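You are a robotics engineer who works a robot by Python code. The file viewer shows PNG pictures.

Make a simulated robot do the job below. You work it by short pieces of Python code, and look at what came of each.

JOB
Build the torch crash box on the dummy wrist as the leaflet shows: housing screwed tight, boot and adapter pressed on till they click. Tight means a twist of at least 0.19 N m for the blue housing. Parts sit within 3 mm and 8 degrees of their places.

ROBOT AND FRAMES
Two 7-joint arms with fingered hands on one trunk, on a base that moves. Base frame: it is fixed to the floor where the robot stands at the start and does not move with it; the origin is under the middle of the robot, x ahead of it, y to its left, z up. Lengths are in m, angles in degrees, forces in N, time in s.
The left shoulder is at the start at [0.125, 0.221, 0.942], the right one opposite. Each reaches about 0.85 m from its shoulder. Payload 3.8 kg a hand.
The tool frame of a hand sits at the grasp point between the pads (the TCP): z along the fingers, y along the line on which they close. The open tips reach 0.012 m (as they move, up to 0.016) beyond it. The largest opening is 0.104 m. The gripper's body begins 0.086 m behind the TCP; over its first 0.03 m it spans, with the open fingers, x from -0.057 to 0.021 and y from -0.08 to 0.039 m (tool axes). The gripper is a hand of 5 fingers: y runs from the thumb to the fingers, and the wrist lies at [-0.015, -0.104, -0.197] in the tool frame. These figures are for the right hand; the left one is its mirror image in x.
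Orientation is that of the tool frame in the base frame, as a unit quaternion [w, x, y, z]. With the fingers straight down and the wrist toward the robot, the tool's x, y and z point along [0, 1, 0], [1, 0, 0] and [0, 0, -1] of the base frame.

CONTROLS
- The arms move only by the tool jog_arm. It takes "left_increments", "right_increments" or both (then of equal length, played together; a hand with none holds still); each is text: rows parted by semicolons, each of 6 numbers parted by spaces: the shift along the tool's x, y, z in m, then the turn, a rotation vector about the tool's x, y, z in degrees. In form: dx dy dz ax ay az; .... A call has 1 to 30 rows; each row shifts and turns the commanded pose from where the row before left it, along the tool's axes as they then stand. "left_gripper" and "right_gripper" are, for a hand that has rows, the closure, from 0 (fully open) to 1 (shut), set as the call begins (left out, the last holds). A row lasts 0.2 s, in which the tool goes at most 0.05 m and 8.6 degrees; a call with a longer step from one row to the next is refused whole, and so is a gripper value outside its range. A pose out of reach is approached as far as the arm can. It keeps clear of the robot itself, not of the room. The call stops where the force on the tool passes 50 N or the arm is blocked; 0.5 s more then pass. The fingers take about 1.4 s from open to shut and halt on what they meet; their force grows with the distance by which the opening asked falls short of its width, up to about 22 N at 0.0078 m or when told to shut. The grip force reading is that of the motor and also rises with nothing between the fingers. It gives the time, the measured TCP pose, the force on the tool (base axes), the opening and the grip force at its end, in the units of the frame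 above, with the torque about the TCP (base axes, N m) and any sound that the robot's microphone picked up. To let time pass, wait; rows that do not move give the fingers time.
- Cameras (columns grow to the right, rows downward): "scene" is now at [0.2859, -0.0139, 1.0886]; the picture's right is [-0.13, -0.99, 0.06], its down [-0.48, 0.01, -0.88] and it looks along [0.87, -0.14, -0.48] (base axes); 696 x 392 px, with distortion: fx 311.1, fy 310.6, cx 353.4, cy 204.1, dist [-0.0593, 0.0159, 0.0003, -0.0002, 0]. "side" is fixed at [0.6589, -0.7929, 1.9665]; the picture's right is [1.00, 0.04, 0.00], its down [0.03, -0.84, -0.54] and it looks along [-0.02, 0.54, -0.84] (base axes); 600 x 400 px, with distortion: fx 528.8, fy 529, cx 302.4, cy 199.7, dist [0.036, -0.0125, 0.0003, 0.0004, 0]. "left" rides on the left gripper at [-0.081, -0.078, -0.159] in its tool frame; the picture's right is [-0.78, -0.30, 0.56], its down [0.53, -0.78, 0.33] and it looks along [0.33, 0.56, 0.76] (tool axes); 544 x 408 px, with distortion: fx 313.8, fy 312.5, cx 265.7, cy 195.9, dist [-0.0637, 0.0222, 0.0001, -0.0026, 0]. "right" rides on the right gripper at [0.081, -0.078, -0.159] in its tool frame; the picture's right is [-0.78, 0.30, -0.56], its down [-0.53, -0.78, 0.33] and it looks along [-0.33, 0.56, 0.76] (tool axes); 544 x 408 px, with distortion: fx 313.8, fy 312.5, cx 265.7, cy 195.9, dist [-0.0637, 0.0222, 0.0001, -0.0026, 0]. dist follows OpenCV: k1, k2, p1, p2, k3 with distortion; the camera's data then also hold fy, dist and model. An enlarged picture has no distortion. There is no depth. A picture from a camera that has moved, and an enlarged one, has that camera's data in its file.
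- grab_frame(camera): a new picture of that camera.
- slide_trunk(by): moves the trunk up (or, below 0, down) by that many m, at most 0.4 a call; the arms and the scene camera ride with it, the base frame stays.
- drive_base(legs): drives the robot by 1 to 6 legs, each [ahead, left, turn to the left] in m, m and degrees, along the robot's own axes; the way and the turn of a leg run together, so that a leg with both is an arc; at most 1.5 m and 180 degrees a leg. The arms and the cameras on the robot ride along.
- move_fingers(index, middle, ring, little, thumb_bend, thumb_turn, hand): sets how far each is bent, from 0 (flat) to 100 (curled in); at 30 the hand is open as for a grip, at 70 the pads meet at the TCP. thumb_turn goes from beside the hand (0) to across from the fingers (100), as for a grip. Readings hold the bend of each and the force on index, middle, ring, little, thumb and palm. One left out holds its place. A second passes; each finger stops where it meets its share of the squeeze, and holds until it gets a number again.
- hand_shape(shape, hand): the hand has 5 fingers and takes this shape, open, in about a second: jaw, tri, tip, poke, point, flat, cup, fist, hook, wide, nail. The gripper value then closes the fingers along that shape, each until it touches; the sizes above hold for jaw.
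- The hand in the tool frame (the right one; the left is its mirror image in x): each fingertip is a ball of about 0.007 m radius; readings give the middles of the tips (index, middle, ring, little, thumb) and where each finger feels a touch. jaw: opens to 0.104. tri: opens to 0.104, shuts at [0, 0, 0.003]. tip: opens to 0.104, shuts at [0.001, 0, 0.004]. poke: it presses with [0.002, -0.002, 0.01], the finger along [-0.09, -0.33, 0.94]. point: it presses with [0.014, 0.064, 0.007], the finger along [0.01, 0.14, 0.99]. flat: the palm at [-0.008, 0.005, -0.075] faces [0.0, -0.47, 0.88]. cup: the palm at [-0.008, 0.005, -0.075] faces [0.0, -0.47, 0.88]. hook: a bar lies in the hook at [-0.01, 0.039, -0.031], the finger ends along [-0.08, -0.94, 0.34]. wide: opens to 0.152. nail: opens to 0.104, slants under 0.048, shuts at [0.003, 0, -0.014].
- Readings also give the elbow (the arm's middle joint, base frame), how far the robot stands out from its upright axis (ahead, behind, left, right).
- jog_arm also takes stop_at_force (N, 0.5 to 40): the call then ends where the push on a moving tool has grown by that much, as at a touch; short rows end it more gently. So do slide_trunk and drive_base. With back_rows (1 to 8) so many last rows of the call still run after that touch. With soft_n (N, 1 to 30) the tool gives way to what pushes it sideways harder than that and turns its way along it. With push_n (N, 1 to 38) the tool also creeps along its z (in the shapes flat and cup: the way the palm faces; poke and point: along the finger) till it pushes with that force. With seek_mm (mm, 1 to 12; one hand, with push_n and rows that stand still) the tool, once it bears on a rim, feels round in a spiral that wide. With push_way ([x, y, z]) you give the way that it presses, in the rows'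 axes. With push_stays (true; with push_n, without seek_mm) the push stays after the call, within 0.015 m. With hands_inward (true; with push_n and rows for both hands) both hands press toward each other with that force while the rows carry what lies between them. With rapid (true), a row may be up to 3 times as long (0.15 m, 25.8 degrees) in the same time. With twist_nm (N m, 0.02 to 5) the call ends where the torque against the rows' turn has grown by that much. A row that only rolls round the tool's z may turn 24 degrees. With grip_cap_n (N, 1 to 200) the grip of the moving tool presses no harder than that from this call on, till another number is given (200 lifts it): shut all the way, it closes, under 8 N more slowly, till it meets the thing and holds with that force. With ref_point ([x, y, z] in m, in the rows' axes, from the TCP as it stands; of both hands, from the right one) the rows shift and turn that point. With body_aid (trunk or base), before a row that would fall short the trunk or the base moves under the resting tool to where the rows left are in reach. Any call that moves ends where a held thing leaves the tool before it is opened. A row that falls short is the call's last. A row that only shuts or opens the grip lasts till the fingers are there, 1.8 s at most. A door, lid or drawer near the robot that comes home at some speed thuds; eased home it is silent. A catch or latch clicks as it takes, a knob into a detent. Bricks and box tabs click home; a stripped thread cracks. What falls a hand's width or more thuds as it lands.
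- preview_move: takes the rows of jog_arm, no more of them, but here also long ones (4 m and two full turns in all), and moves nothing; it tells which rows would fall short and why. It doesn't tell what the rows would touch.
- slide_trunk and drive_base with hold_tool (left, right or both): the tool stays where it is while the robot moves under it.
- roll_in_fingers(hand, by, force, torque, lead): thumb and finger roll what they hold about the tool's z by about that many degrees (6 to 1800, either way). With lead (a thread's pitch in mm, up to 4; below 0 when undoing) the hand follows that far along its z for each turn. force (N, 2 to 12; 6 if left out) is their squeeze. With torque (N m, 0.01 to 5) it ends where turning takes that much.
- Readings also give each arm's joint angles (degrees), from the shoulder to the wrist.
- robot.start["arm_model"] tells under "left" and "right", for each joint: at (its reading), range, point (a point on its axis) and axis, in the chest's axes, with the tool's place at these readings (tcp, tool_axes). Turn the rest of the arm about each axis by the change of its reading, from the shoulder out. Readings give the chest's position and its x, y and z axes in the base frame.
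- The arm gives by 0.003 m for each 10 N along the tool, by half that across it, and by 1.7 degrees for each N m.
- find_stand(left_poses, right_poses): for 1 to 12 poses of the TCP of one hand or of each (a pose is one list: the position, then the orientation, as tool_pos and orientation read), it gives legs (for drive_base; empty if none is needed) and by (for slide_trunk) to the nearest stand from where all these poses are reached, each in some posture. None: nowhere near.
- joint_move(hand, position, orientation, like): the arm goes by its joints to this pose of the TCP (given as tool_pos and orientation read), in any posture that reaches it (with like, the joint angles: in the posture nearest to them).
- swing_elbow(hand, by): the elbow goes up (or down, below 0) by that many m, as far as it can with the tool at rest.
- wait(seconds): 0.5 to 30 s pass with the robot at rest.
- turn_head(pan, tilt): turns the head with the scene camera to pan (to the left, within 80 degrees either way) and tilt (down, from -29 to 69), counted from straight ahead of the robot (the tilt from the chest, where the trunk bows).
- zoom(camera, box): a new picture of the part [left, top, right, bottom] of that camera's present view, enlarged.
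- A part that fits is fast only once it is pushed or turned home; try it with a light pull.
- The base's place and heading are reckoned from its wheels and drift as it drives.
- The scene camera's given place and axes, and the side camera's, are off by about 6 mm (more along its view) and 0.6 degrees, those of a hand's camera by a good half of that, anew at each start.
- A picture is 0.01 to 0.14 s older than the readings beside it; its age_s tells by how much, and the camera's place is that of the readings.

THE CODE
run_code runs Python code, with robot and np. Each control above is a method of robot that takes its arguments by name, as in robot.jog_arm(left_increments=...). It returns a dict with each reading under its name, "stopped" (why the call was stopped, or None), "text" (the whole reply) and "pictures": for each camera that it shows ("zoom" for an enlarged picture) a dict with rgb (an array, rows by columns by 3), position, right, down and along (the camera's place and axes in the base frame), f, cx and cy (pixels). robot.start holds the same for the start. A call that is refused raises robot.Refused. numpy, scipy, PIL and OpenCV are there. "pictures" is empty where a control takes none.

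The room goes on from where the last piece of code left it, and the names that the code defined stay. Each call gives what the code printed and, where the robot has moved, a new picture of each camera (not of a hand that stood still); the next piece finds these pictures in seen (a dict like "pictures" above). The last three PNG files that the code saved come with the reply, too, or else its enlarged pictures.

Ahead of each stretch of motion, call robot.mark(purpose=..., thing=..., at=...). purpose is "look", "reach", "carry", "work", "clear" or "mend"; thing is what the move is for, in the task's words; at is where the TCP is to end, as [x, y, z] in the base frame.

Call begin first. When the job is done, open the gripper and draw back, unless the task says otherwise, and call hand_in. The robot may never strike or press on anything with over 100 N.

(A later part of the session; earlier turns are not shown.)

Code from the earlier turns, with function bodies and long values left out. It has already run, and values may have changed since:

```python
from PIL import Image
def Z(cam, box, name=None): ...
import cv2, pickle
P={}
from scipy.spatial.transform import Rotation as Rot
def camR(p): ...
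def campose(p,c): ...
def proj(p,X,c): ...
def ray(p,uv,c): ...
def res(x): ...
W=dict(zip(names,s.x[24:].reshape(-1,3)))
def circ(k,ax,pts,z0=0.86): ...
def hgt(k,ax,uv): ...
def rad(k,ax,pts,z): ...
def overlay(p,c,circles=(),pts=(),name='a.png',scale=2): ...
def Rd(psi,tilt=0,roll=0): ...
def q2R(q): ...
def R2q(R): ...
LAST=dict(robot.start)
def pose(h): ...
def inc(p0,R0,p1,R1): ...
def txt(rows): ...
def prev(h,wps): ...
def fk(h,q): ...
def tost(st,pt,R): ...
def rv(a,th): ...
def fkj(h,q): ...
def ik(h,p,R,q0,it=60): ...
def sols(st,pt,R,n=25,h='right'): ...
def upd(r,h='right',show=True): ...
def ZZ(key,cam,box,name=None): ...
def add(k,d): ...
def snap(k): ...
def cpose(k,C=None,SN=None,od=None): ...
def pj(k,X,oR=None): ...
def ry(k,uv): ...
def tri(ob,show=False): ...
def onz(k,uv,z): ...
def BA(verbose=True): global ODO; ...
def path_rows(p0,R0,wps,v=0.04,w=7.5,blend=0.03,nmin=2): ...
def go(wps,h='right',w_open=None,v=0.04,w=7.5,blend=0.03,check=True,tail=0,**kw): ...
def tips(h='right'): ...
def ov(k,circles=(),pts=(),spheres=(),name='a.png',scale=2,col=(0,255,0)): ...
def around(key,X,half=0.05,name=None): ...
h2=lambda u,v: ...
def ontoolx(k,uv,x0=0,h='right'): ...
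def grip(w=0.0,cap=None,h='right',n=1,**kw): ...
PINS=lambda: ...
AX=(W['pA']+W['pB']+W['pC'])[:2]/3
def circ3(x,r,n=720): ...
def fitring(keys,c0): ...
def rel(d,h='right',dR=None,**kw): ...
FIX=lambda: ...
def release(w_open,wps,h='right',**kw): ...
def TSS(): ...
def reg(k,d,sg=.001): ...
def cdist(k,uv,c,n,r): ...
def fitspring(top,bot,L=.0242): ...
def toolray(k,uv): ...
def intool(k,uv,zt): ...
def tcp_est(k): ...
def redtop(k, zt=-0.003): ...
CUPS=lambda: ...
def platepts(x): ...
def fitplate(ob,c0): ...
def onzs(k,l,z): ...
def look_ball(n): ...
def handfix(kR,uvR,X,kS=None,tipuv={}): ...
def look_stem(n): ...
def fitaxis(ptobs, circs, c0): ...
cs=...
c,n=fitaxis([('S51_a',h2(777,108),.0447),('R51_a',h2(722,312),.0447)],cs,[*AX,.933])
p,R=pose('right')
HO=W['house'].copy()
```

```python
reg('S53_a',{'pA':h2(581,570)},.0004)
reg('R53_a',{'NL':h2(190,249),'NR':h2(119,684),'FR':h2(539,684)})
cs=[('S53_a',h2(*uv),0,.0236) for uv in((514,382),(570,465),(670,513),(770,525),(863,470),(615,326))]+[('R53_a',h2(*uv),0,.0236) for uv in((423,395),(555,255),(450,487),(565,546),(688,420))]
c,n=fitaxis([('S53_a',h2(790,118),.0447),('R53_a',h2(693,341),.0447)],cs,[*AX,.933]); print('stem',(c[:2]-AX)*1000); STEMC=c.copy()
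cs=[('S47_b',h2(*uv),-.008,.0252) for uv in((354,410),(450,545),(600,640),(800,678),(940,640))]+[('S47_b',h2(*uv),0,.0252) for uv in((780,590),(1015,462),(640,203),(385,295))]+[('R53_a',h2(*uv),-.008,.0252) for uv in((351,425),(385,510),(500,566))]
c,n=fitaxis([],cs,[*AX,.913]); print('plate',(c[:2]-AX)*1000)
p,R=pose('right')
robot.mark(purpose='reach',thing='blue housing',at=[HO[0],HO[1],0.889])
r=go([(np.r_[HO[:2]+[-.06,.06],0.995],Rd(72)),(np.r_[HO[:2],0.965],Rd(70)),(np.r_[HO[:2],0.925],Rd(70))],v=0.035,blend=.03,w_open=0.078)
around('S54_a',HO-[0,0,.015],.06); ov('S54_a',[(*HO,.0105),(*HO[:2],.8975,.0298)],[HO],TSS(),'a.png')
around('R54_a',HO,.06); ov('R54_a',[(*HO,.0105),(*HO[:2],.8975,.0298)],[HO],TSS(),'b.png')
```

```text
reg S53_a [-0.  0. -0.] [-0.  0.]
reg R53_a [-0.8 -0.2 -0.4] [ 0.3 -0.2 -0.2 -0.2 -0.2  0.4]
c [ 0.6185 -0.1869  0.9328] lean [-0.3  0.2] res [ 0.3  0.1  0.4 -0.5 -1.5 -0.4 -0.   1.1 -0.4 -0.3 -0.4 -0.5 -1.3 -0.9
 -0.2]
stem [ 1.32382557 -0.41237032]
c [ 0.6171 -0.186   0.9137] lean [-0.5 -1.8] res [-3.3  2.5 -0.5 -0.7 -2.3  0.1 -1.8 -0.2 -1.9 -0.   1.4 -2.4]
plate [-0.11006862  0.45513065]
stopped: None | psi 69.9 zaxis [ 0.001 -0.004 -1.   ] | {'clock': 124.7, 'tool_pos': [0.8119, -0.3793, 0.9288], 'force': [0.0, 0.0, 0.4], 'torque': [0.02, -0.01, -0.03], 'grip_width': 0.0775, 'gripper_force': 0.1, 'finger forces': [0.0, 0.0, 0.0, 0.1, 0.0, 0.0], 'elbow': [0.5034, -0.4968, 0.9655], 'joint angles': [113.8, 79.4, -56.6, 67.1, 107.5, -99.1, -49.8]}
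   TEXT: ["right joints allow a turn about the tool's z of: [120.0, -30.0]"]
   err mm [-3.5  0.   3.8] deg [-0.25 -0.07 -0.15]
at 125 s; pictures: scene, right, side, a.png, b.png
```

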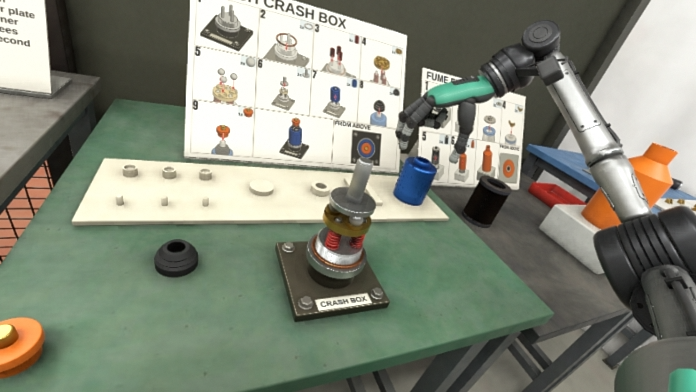

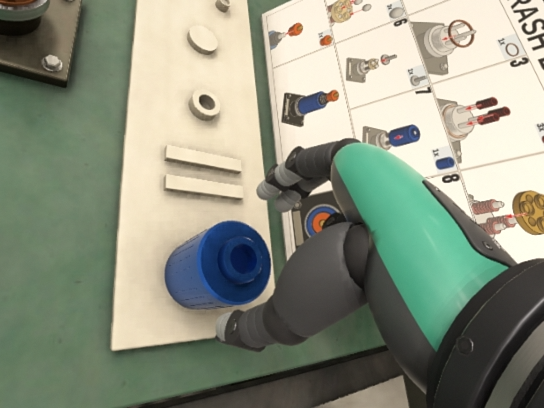

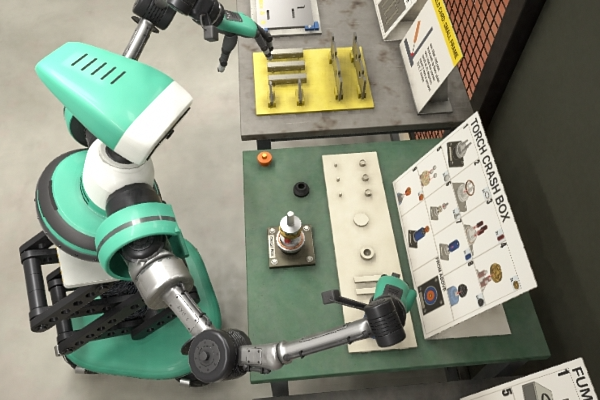

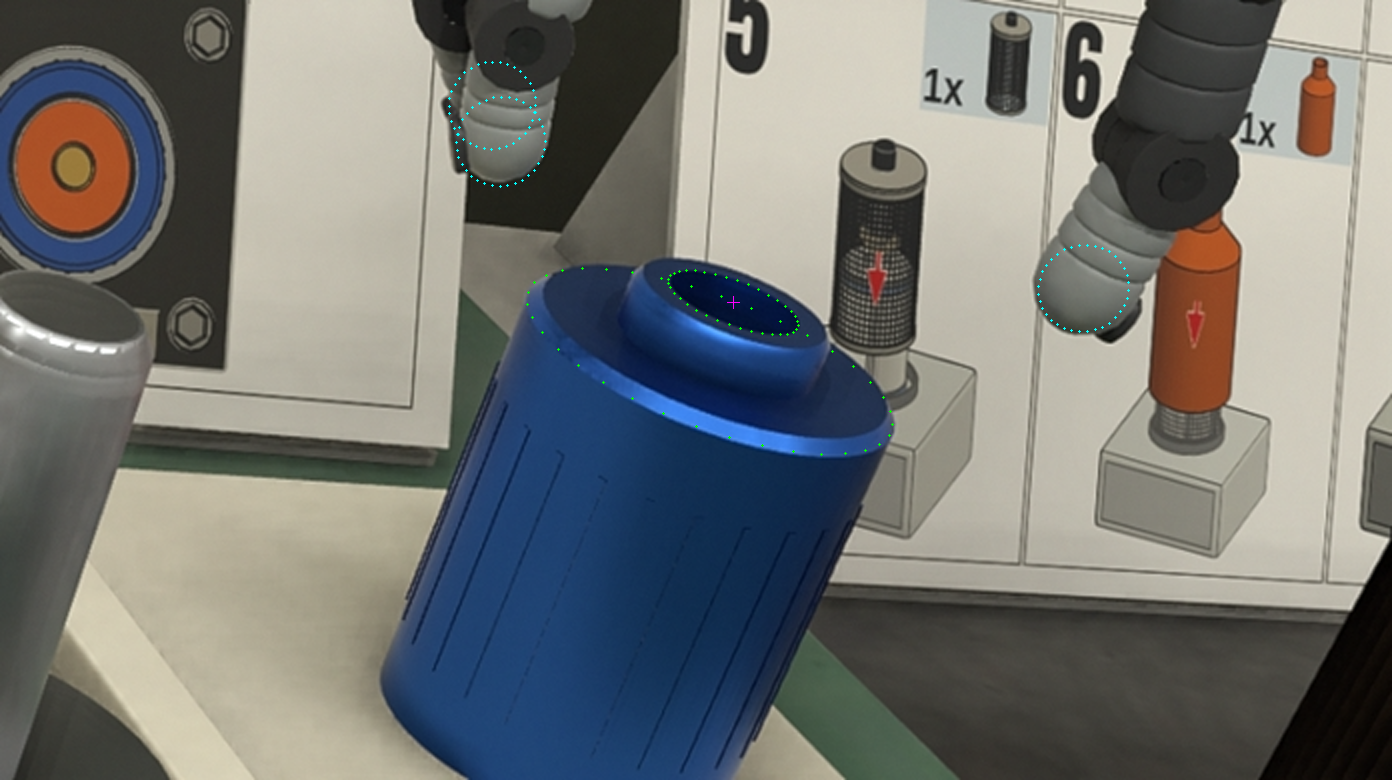

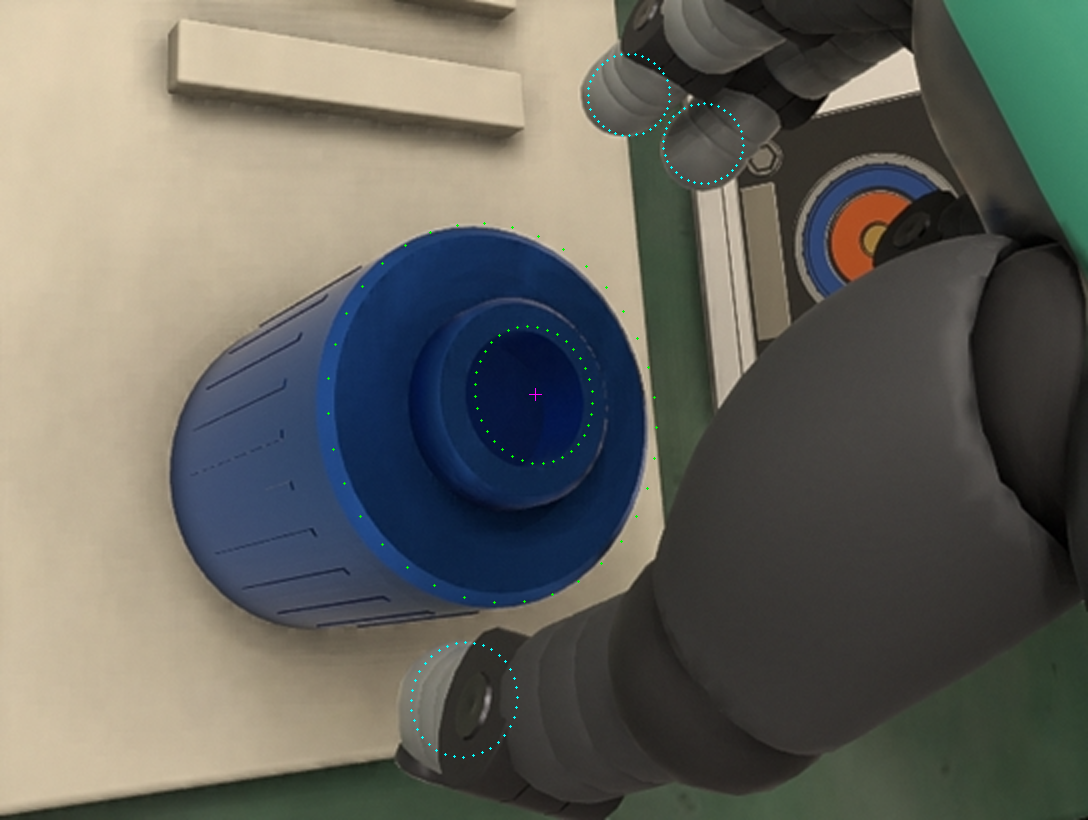

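```python
Xt=handfix('R54_a',h2(526,400),HO,'S54_a',{0:h2(505,139),4:h2(1085,284)})
p,R=pose('right'); d=R@(Xt-[.0003,.0005,-.019]); print(d)
r=rel([[d[0],d[1],-.008],d],v=0.014,blend=.004,stop_at_force=4)
assert r['stopped'] is None
r=grip(0.03,cap=14)
print(LAST['right_fingertips'])
around('S55_a',HO-[0,0,.03],.06); ov('S55_a',[(*HO,.0105),(*HO[:2],.8975,.0298),(*HO[:2],.8285,.0298)],[HO],TSS(),'a.png')
around('R55_a',HO-[0,0,.02],.06); ov('R55_a',[(*HO,.0105),(*HO[:2],.8975,.0298)],[HO],TSS(),'b.png')
```

```text
tcp [ 0.8123 -0.3783  0.9301] vs [ 0.8119 -0.3789  0.9286] in tool [-0.0032  0.0002  0.0229]
[ 0.00323254 -0.00168976 -0.04185302]
stopped: None | psi 69.9 zaxis [ 0.001 -0.004 -1.   ] | {'clock': 126.8, 'tool_pos': [0.8167, -0.3805, 0.8859], 'force': [0.4, 0.6, -1.1], 'torque': [0.0, 0.03, 0.04], 'grip_width': 0.0775, 'gripper_force': 0.2, 'finger forces': [0.0, 0.0, 0.0, 0.0, 0.0, 0.1], 'elbow': [0.4898, -0.5082, 0.9579], 'joint angles': [107.0, 82.9, -58.3, 70.2, 111.2, -92.3, -52.7]}
   TEXT: ["right joints allow a turn about the tool's z of: [130.0, -30.0]"]
   err mm [ 1.6  0.5 -1. ] deg [0. 0. 0.]
stopped: None | psi 69.9 zaxis [ 0.002 -0.002 -1.   ] | {'clock': 128.1, 'tool_pos': [0.8168, -0.3804, 0.8861], 'force': [-0.8, 0.1, 0.1], 'torque': [0.04, -0.03, 0.01], 'grip_width': 0.0512, 'gripper_force': 14.2, 'finger forces': [6.9, 6.4, 0.0, 0.0, 13.1, 0.1], 'elbow': [0.4898, -0.5082, 0.9579], 'joint angles': [107.1, 82.9, -58.3, 70.2, 111.3, -92.3, -52.7]}
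   TEXT: ["right joints allow a turn about the tool's z of: [130.0, -30.0]"]
[[0.0087, 0.0328, 0.0044], [-0.0094, 0.0324, 0.0034], [-0.0255, -0.0064, -0.0598], [-0.0349, -0.0083, -0.0664], [0.0002, -0.0351, 0.0026]]
at 128 s; pictures: scene, right, side, a.png, b.png
```

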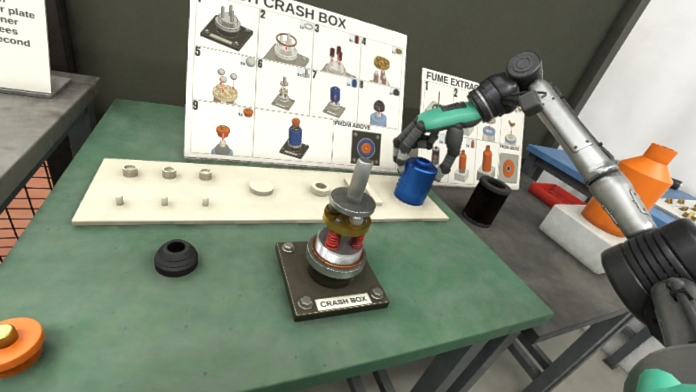

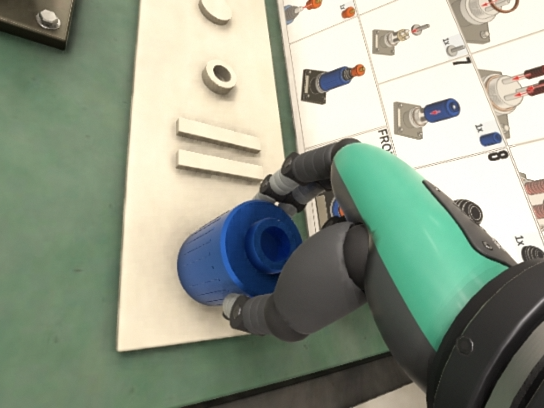

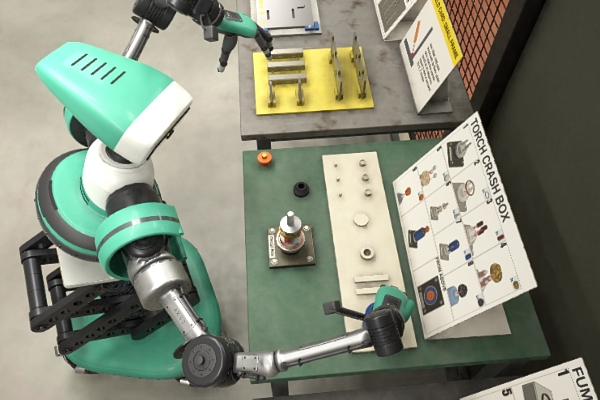

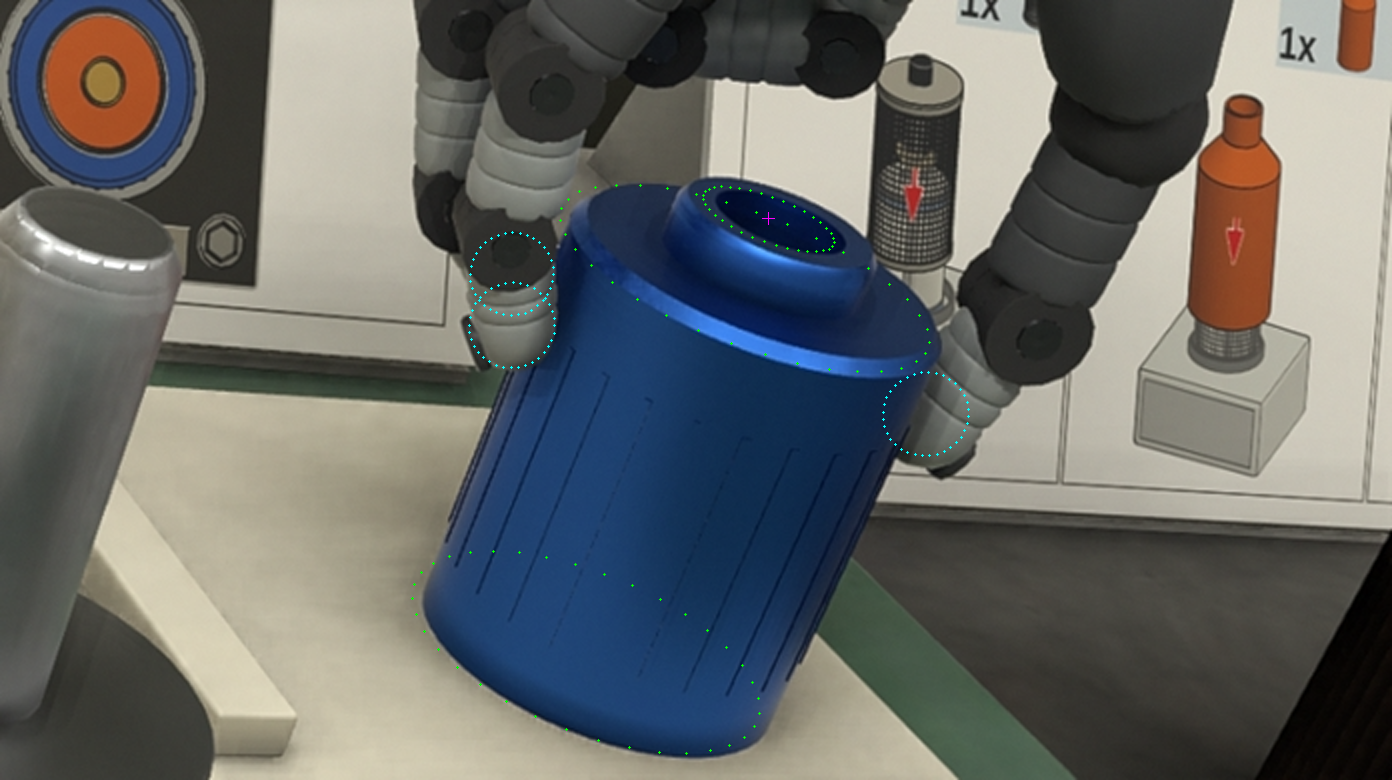

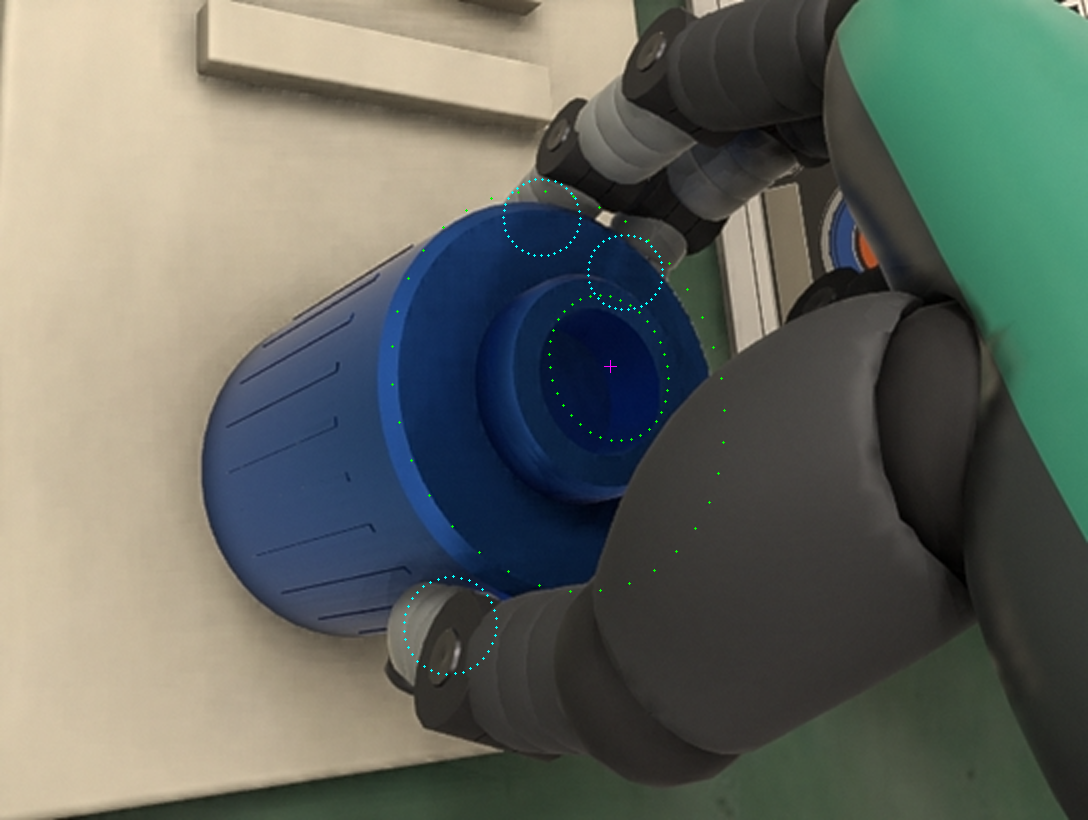

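```python
HT=intool('R55_a',h2(601,380),-.0207); print(HT)
p,R=pose('right'); tt=lambda psi:AX-(Rd(psi)@HT)[:2]
robot.mark(purpose='carry',thing='blue housing over the stem onto the thread',at=[AX[0],AX[1],0.94])
wps=[(p+[0,0,0.07],R),(np.array([.71,-.28,1.058]),Rd(85)),(np.r_[tt(100),1.058],Rd(100)),(np.r_[tt(118),1.006],Rd(118))]
r=go(wps,v=0.032,blend=.018)
def look_house(n,zc=None):
    p,R=pose('right'); c=p+R@HT; cc=[(*c,.0105),(*(p+R@(HT+[0,0,.0097])),.0298),(*(p+R@(HT+[0,0,.0787])),.0298)]
    around(f'S{n}_a',[*AX,zc or p[2]-.045],.07); ov(f'S{n}_a',cc,[W[k] for k in('NL','NR','FL')],[],'a.png')
    around(f'R{n}_a',[*AX,p[2]-.04],.075); ov(f'R{n}_a',cc,[W[k] for k in('NL','NR','FL','FR')],[],'b.png')
look_house(56)
```

```text
[ 0.00183813 -0.0018231  -0.0207    ]
stopped: None | psi 118.1 zaxis [ 0.006 -0.009 -1.   ] | {'clock': 131.8, 'tool_pos': [0.6178, -0.1839, 1.006], 'force': [-0.1, 0.0, -1.5], 'torque': [0.02, -0.01, -0.02], 'grip_width': 0.0503, 'gripper_force': 14.0, 'finger forces': [7.0, 7.1, 0.0, 0.0, 13.3, 0.1], 'elbow': [0.5367, -0.4575, 0.9771], 'joint angles': [119.0, 69.0, -51.2, 99.5, 133.3, -108.0, -40.8]}
   TEXT: ["right joints allow a turn about the tool's z of: [120.0, -20.0]"]
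   err mm [-0.2  0.1  0. ] deg [-0.5  -0.36  0.13]
at 132 s; pictures: scene, right, side, a.png, b.png
```

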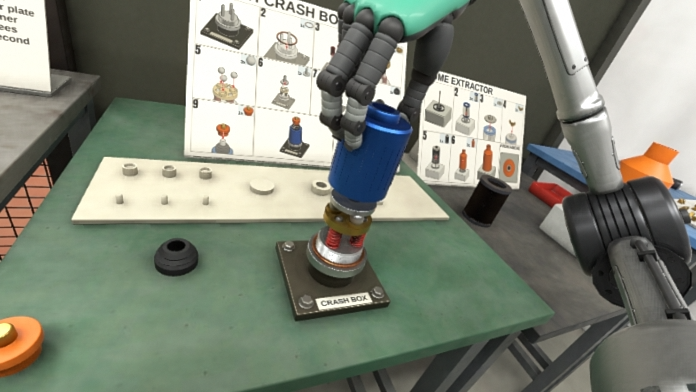

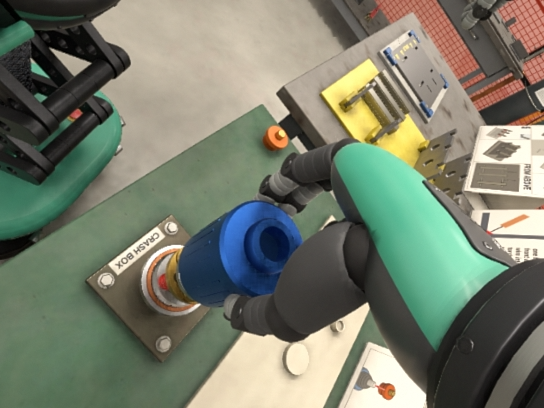

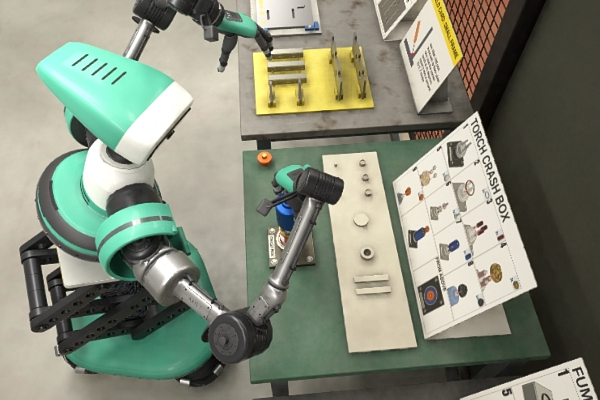

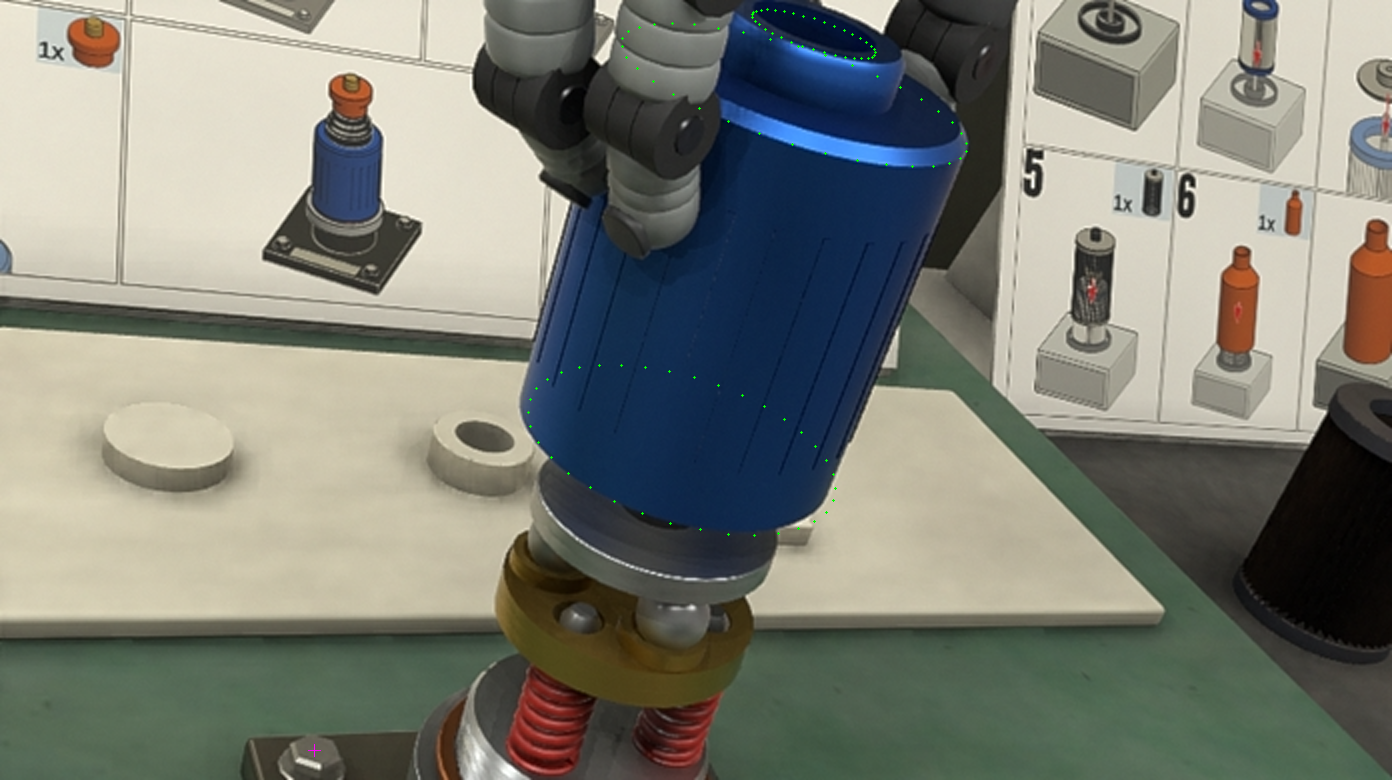

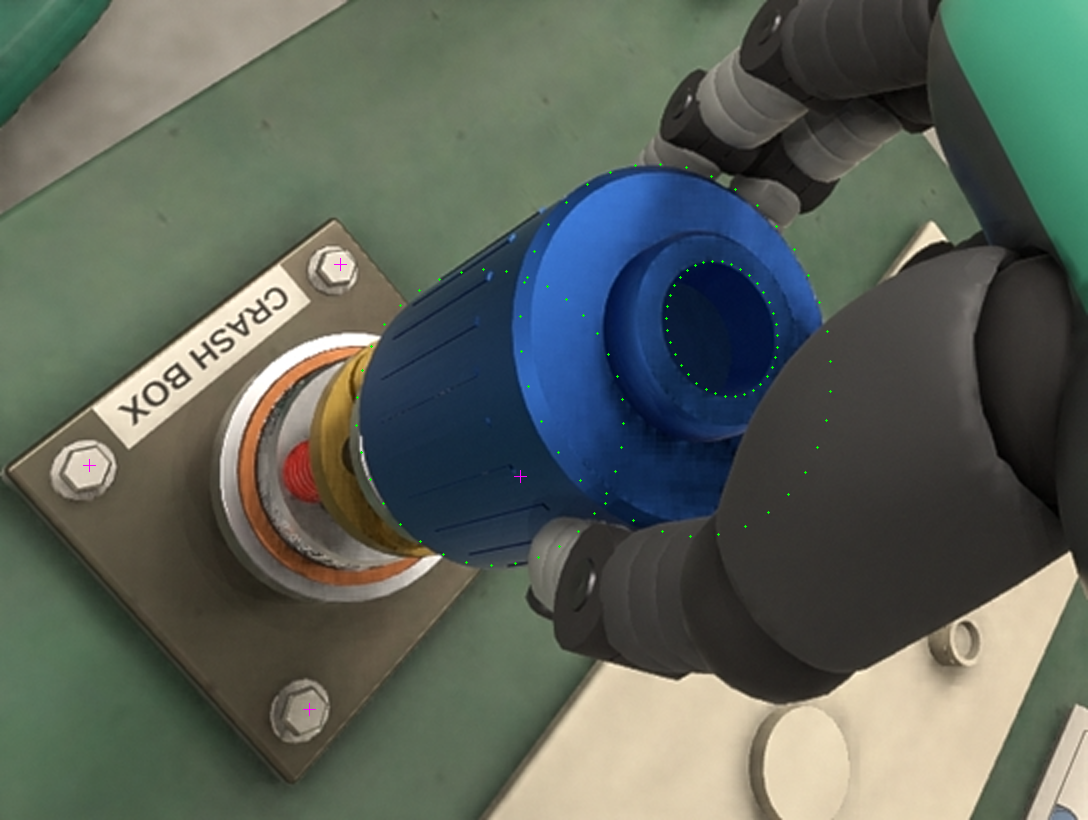

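```python
def bluepts(k):
    im=P[k]['rgb'].astype(float); im=cv2.resize(im,None,fx=2,fy=2,interpolation=cv2.INTER_CUBIC)
    s=(im[...,2]-im[...,0])/(im.sum(-1)+15); m=(s>0.13).astype(np.uint8); m=cv2.morphologyEx(m,cv2.MORPH_OPEN,np.ones((3,3)))
    cs,_=cv2.findContours(m,cv2.RETR_EXTERNAL,cv2.CHAIN_APPROX_NONE); c=max(cs,key=cv2.contourArea)[:,0,:].astype(float)
    return c/2-.25
def snapto(k,l):
    c=bluepts(k); out=[]
    for uv in l:
        d=np.linalg.norm(c-h2(*uv),axis=1); out.append(tuple(c[d<d.min()+1.0].mean(0)))
    return out
def fithouse(n,Sb,Rb,Ss=(),Rs=(),Sh=None,Rh=None):
    S,R_=f'S{n}_a',f'R{n}_a'
    cs=[(S,uv,0,.0298) for uv in snapto(S,Sb)]+[(R_,uv,0,.0298) for uv in snapto(R_,Rb)]+[(S,h2(*uv),.069,.0298) for uv in Ss]+[(R_,h2(*uv),.069,.0298) for uv in Rs]
    po=([(S,h2(*Sh),.0787)] if Sh else [])+([(R_,h2(*Rh),.0787)] if Rh else [])
    p,R=pose('right'); c,nn=fitaxis(po,cs,p+R@(HT+[0,0,.0787])); print('bottom offset mm',np.round((c[:2]-AX)*1000,1),'top',np.round(((c+.0787*nn)[:2]-AX)*1000,1)); return c,nn
reg('S56_a',{'FL':h2(314,749)},.0003)
reg('R56_a',{'NL':h2(335,266),'NR':h2(85,468),'FR':h2(302,710)})
c,n=fithouse(56,[(521,405),(545,452),(620,503),(700,526),(770,527),(818,510)],[(360,430),(372,358),(395,515),(460,562)],[(966,145),(900,166),(780,135)],[(513,320),(640,167),(560,470)],(814,33),(722,331))
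```

```text
reg S56_a [ 0.   0.1 -0. ] [0.1 0.3]
reg R56_a [ 1.4 -0.6 -0.2] [ 0.2  0.  -0.7 -0.6  1.   0.4]
c [ 0.6181 -0.1848  0.9486] lean [-0.8 -1. ] res [ 0.  -2.1 -2.6 -0.2  3.5  1.1 -0.8 -1.3 -0.7  0.1  0.3  3.4 -1.2  3.2
 -0.8 -1.   0.6  0.3 -0.1 -0.2]
bottom offset mm [0.9 1.6] top [-0.2  0.3]
at 132 s; pictures: none, as the robot has not moved
```

```python
def hcirc(c,n):
    return [np.r_[c+hh*n,-n[1],n[0]] for hh in (0,.069,.0787)]
def ovh(k,c,n,name,extra=()):
    X=np.concatenate([circ3(x,rr,48) for x,rr in zip(hcirc(c,n),(.0298,.0298,.0105))])
    p=P[k]; im=cv2.resize(p['rgb'].copy(),None,fx=2,fy=2,interpolation=cv2.INTER_CUBIC)
    for u in pj(k,X): cv2.circle(im,(int(round(u[0]*2+.5)),int(round(u[1]*2+.5))),1,(0,255,0),-1)
    for (x,y,z,rr) in extra:
        for u in pj(k,circ3(np.array([x,y,z,0,0.]),rr,48)): cv2.circle(im,(int(round(u[0]*2+.5)),int(round(u[1]*2+.5))),1,(255,0,255),-1)
    Image.fromarray(im).save(name)
cs=[('S56_a',h2(*uv),0,.0298) for uv in((520,405),(545,453),(620,504),(700,526),(770,528),(818,510))]+[('R56_a',uv,0,.0298) for uv in snapto('R56_a',[(360,430),(372,358),(395,515),(460,562)])]+[('S56_a',h2(*uv),.069,.0298) for uv in[(966,145),(900,166)]]+[('R56_a',h2(*uv),.069,.0298) for uv in[(513,320),(640,167)]]
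c,n=fitaxis([('S56_a',h2(814,33),.0787),('R56_a',h2(722,331),.0787)],cs,c); print((c[:2]-AX)*1000)
around('S56_b',[*AX,.94],.035); ovh('S56_b',c,n,'a.png',[(*STEMC,.0236)])
around('R56_b',[*AX,.93],.045); ovh('R56_b',c,n,'b.png',[(*STEMC,.0236),(*AX,.8645,.034)])
```

```text
c [ 0.618  -0.1847  0.9486] lean [-0.7 -1. ] res [-0.3 -2.  -2.5 -0.2  1.5  0.5 -0.6  0.4  0.2 -2.   0.2  3.5 -1.4  2.9
 -1.  -1.   0.2 -0. ]
[0.78560565 1.70959004]
at 132 s; pictures: a.png, b.png
```

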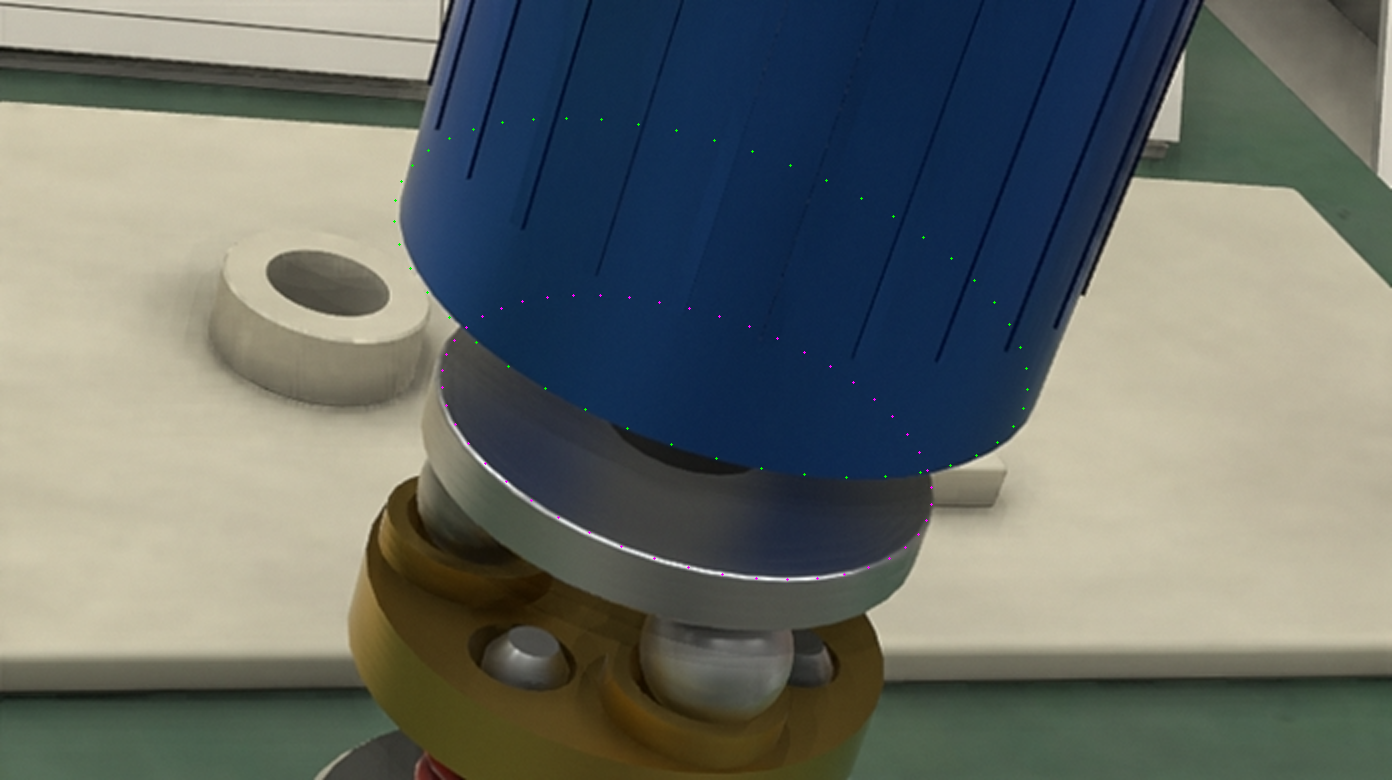

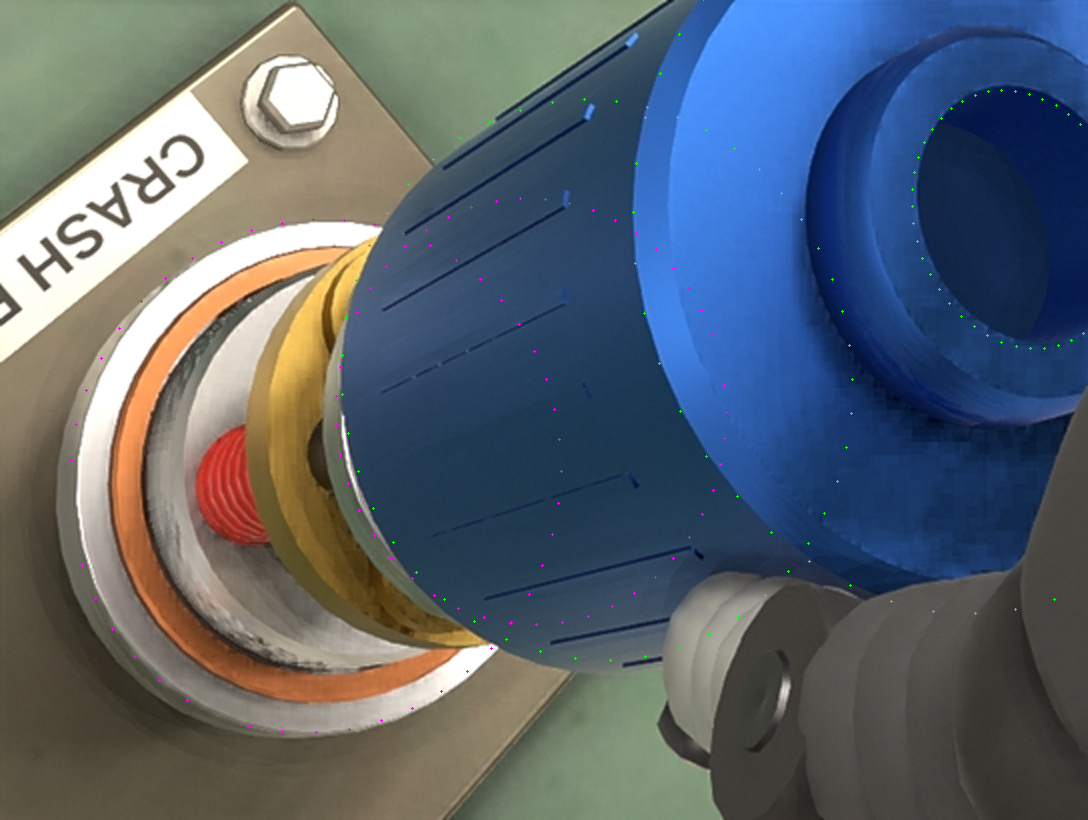

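```python
def hmove(c,n,dz1,dz2,tgt=(0,0),gain=1.,**kw):
    p,R=pose('right'); dR=Rot.from_rotvec(gain*np.array([n[1],-n[0],0])).as_matrix(); R1=dR@R
    cn=p+dR@(c-p); d=np.r_[AX+np.array(tgt)-cn[:2],0]; print('shift',np.round(d*1000,1))
    return go([(p+d+[0,0,dz1],R1),(p+d+[0,0,dz2],R1)],**kw)
c2=c+[0,-.0003,0]
r=hmove(c2,n,-.006,-.028,tgt=(.0003,0),v=0.005,w=1.5,blend=.002,stop_at_force=2.5)
p,R=pose('right'); cp=np.r_[AX,c[2]-.028]; up=np.array([0,0,1.])
around('S57_a',[*AX,.945],.065); ovh('S57_a',cp,up,'a.png')
around('S57_b',[*AX,.915],.035); ovh('S57_b',cp,up,'c.png',[(*AX,.905,.0252)])
around('R57_a',[*AX,.925],.07); ovh('R57_a',cp,up,'b.png',[(*AX,.905,.0252),(*AX,.8645,.034)])
```

```text
shift [ 0.2 -0.4  0. ]
stopped: None | psi 118.1 zaxis [-0.009 -0.023 -1.   ] | {'clock': 133.8, 'tool_pos': [0.6186, -0.1851, 0.9762], 'force': [0.4, -0.1, -1.2], 'torque': [0.01, -0.03, 0.01], 'grip_width': 0.0506, 'gripper_force': 13.9, 'finger forces': [7.4, 6.9, 0.0, 0.1, 13.1, 0.0], 'elbow': [0.528, -0.4695, 0.9697], 'joint angles': [114.8, 72.1, -51.7, 103.1, 132.9, -105.3, -43.0]}
   TEXT: ["right joints allow a turn about the tool's z of: [130.0, -30.0]"]
   err mm [ 0.6 -0.8 -1.8] deg [ 0.19  0.16 -0.01]
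at 134 s; pictures: scene, right, side, a.png, c.png, b.png
```

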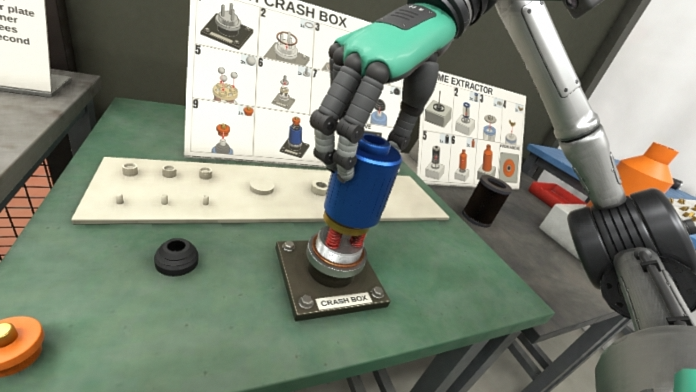

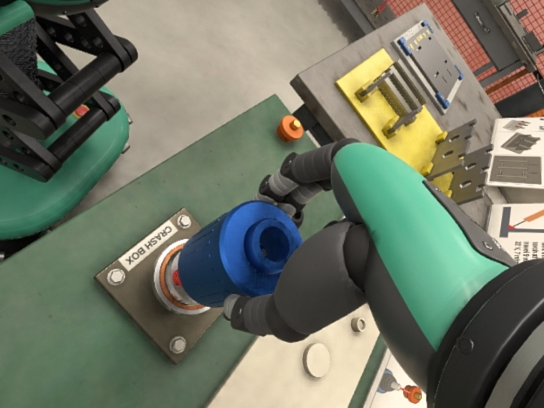

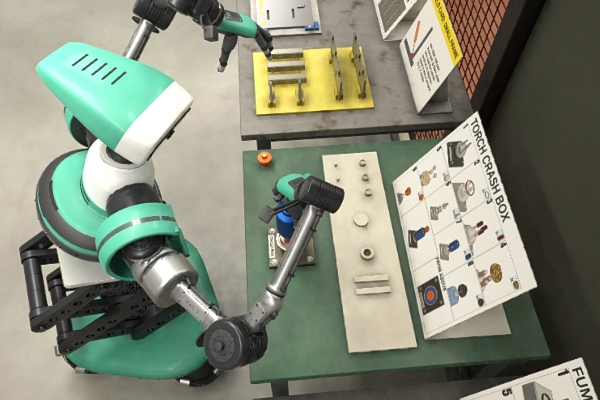

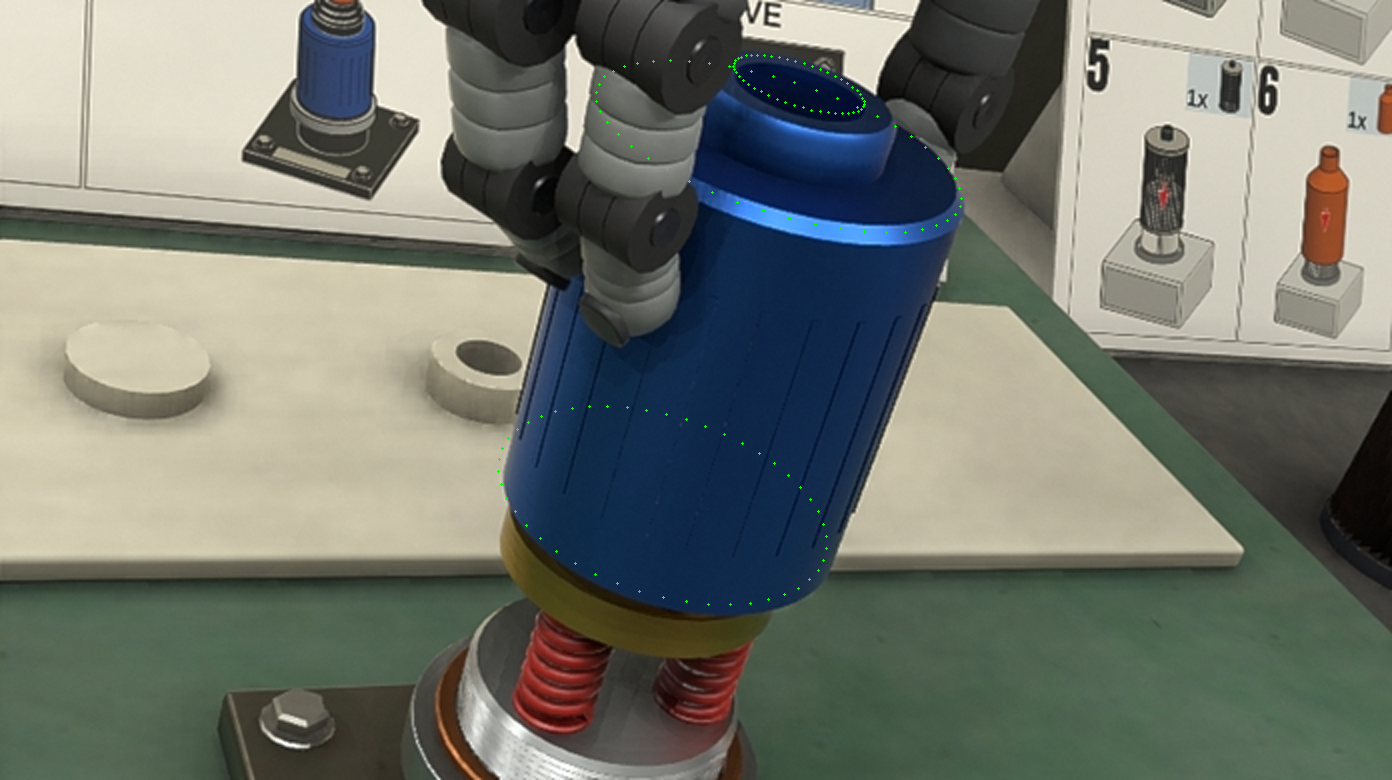

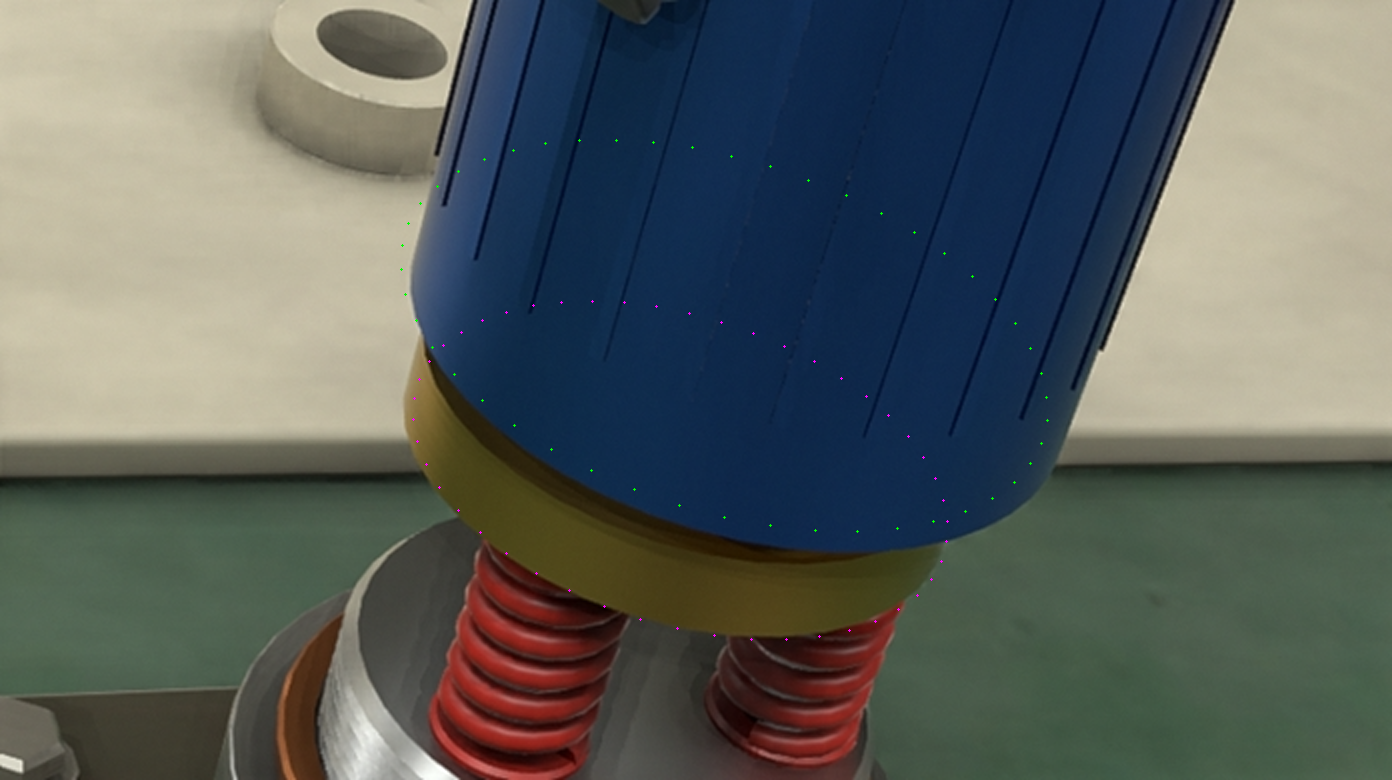

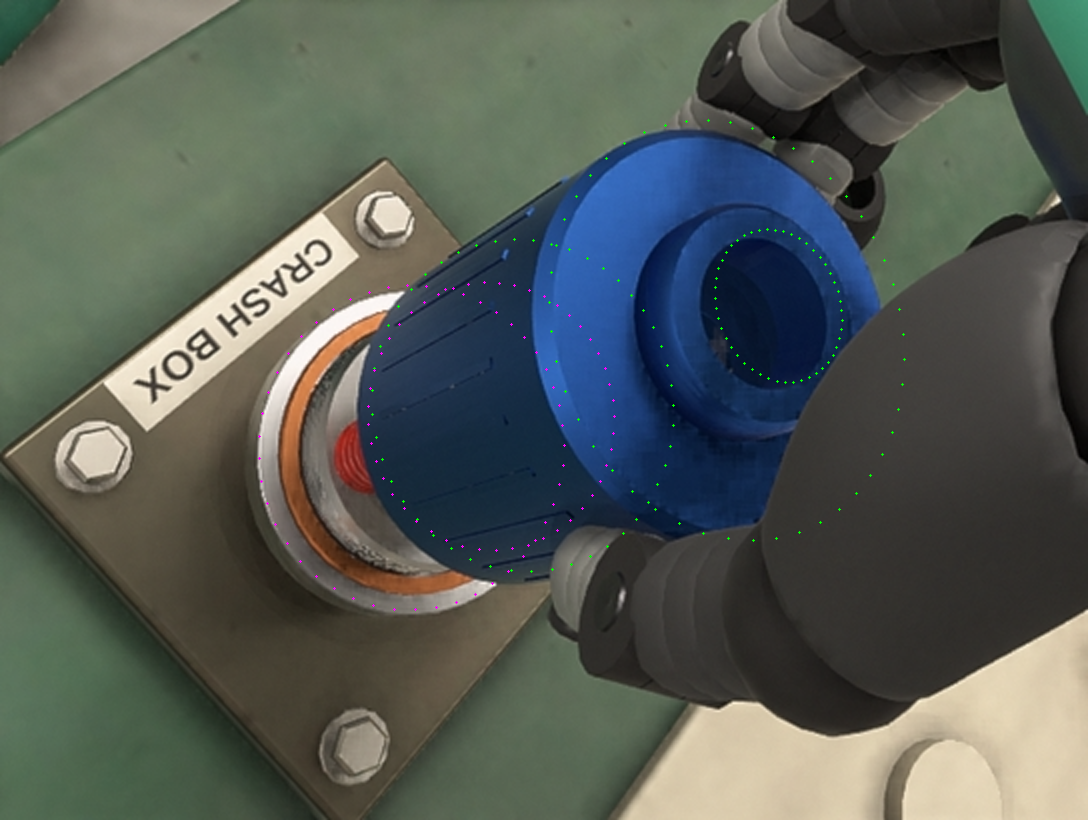

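```python
reg('S57_a',{'FL':h2(297,707)},.0003)
reg('R57_a',{'NL':h2(389,215),'NR':h2(95,453),'FR':h2(359,744)})
cs=[('S57_b',h2(*uv),0,.0298) for uv in((410,285),(450,390),(600,495),(750,544),(870,551),(1000,520),(1050,478))]+[('R57_a',uv,0,.0298) for uv in snapto('R57_a',[(358,410),(378,330),(400,520),(480,577)])]+[('S57_a',h2(*uv),.069,.0298) for uv in[(961,212),(880,245)]]+[('R57_a',h2(*uv),.069,.0298) for uv in[(532,315),(690,130)]]
c,n=fitaxis([('S57_a',h2(797,90),.0787),('R57_a',h2(764,313),.0787)],cs,cp); print((c[:2]-AX)*1000,((c+.0787*n)[:2]-AX)*1000)
ovh('S57_b',c,n,'a.png'); ovh('R57_a',c,n,'b.png',[(*AX,.8645,.034)])
```

```text
reg S57_a [ 0.3 -0.1  0.1] [ 0.7 -0.3]
reg R57_a [ 1.  -1.  -0.7] [-0.3 -0.4 -0.2 -0.5  0.6  0.7]
c [ 0.6162 -0.1877  0.9191] lean [0.5 0.6] res [ 0.2  2.2 -0.5 -0.2  0.9 -1.4 -0.1 -0.4  0.8 -0.4 -3.1  1.7  6.  -0.8
  2.8 -0.3 -1.5 -0.9  0.5]
[-1.0482898  -1.24816404] [-0.38956779 -0.44228605]
at 134 s; pictures: a.png, b.png
```

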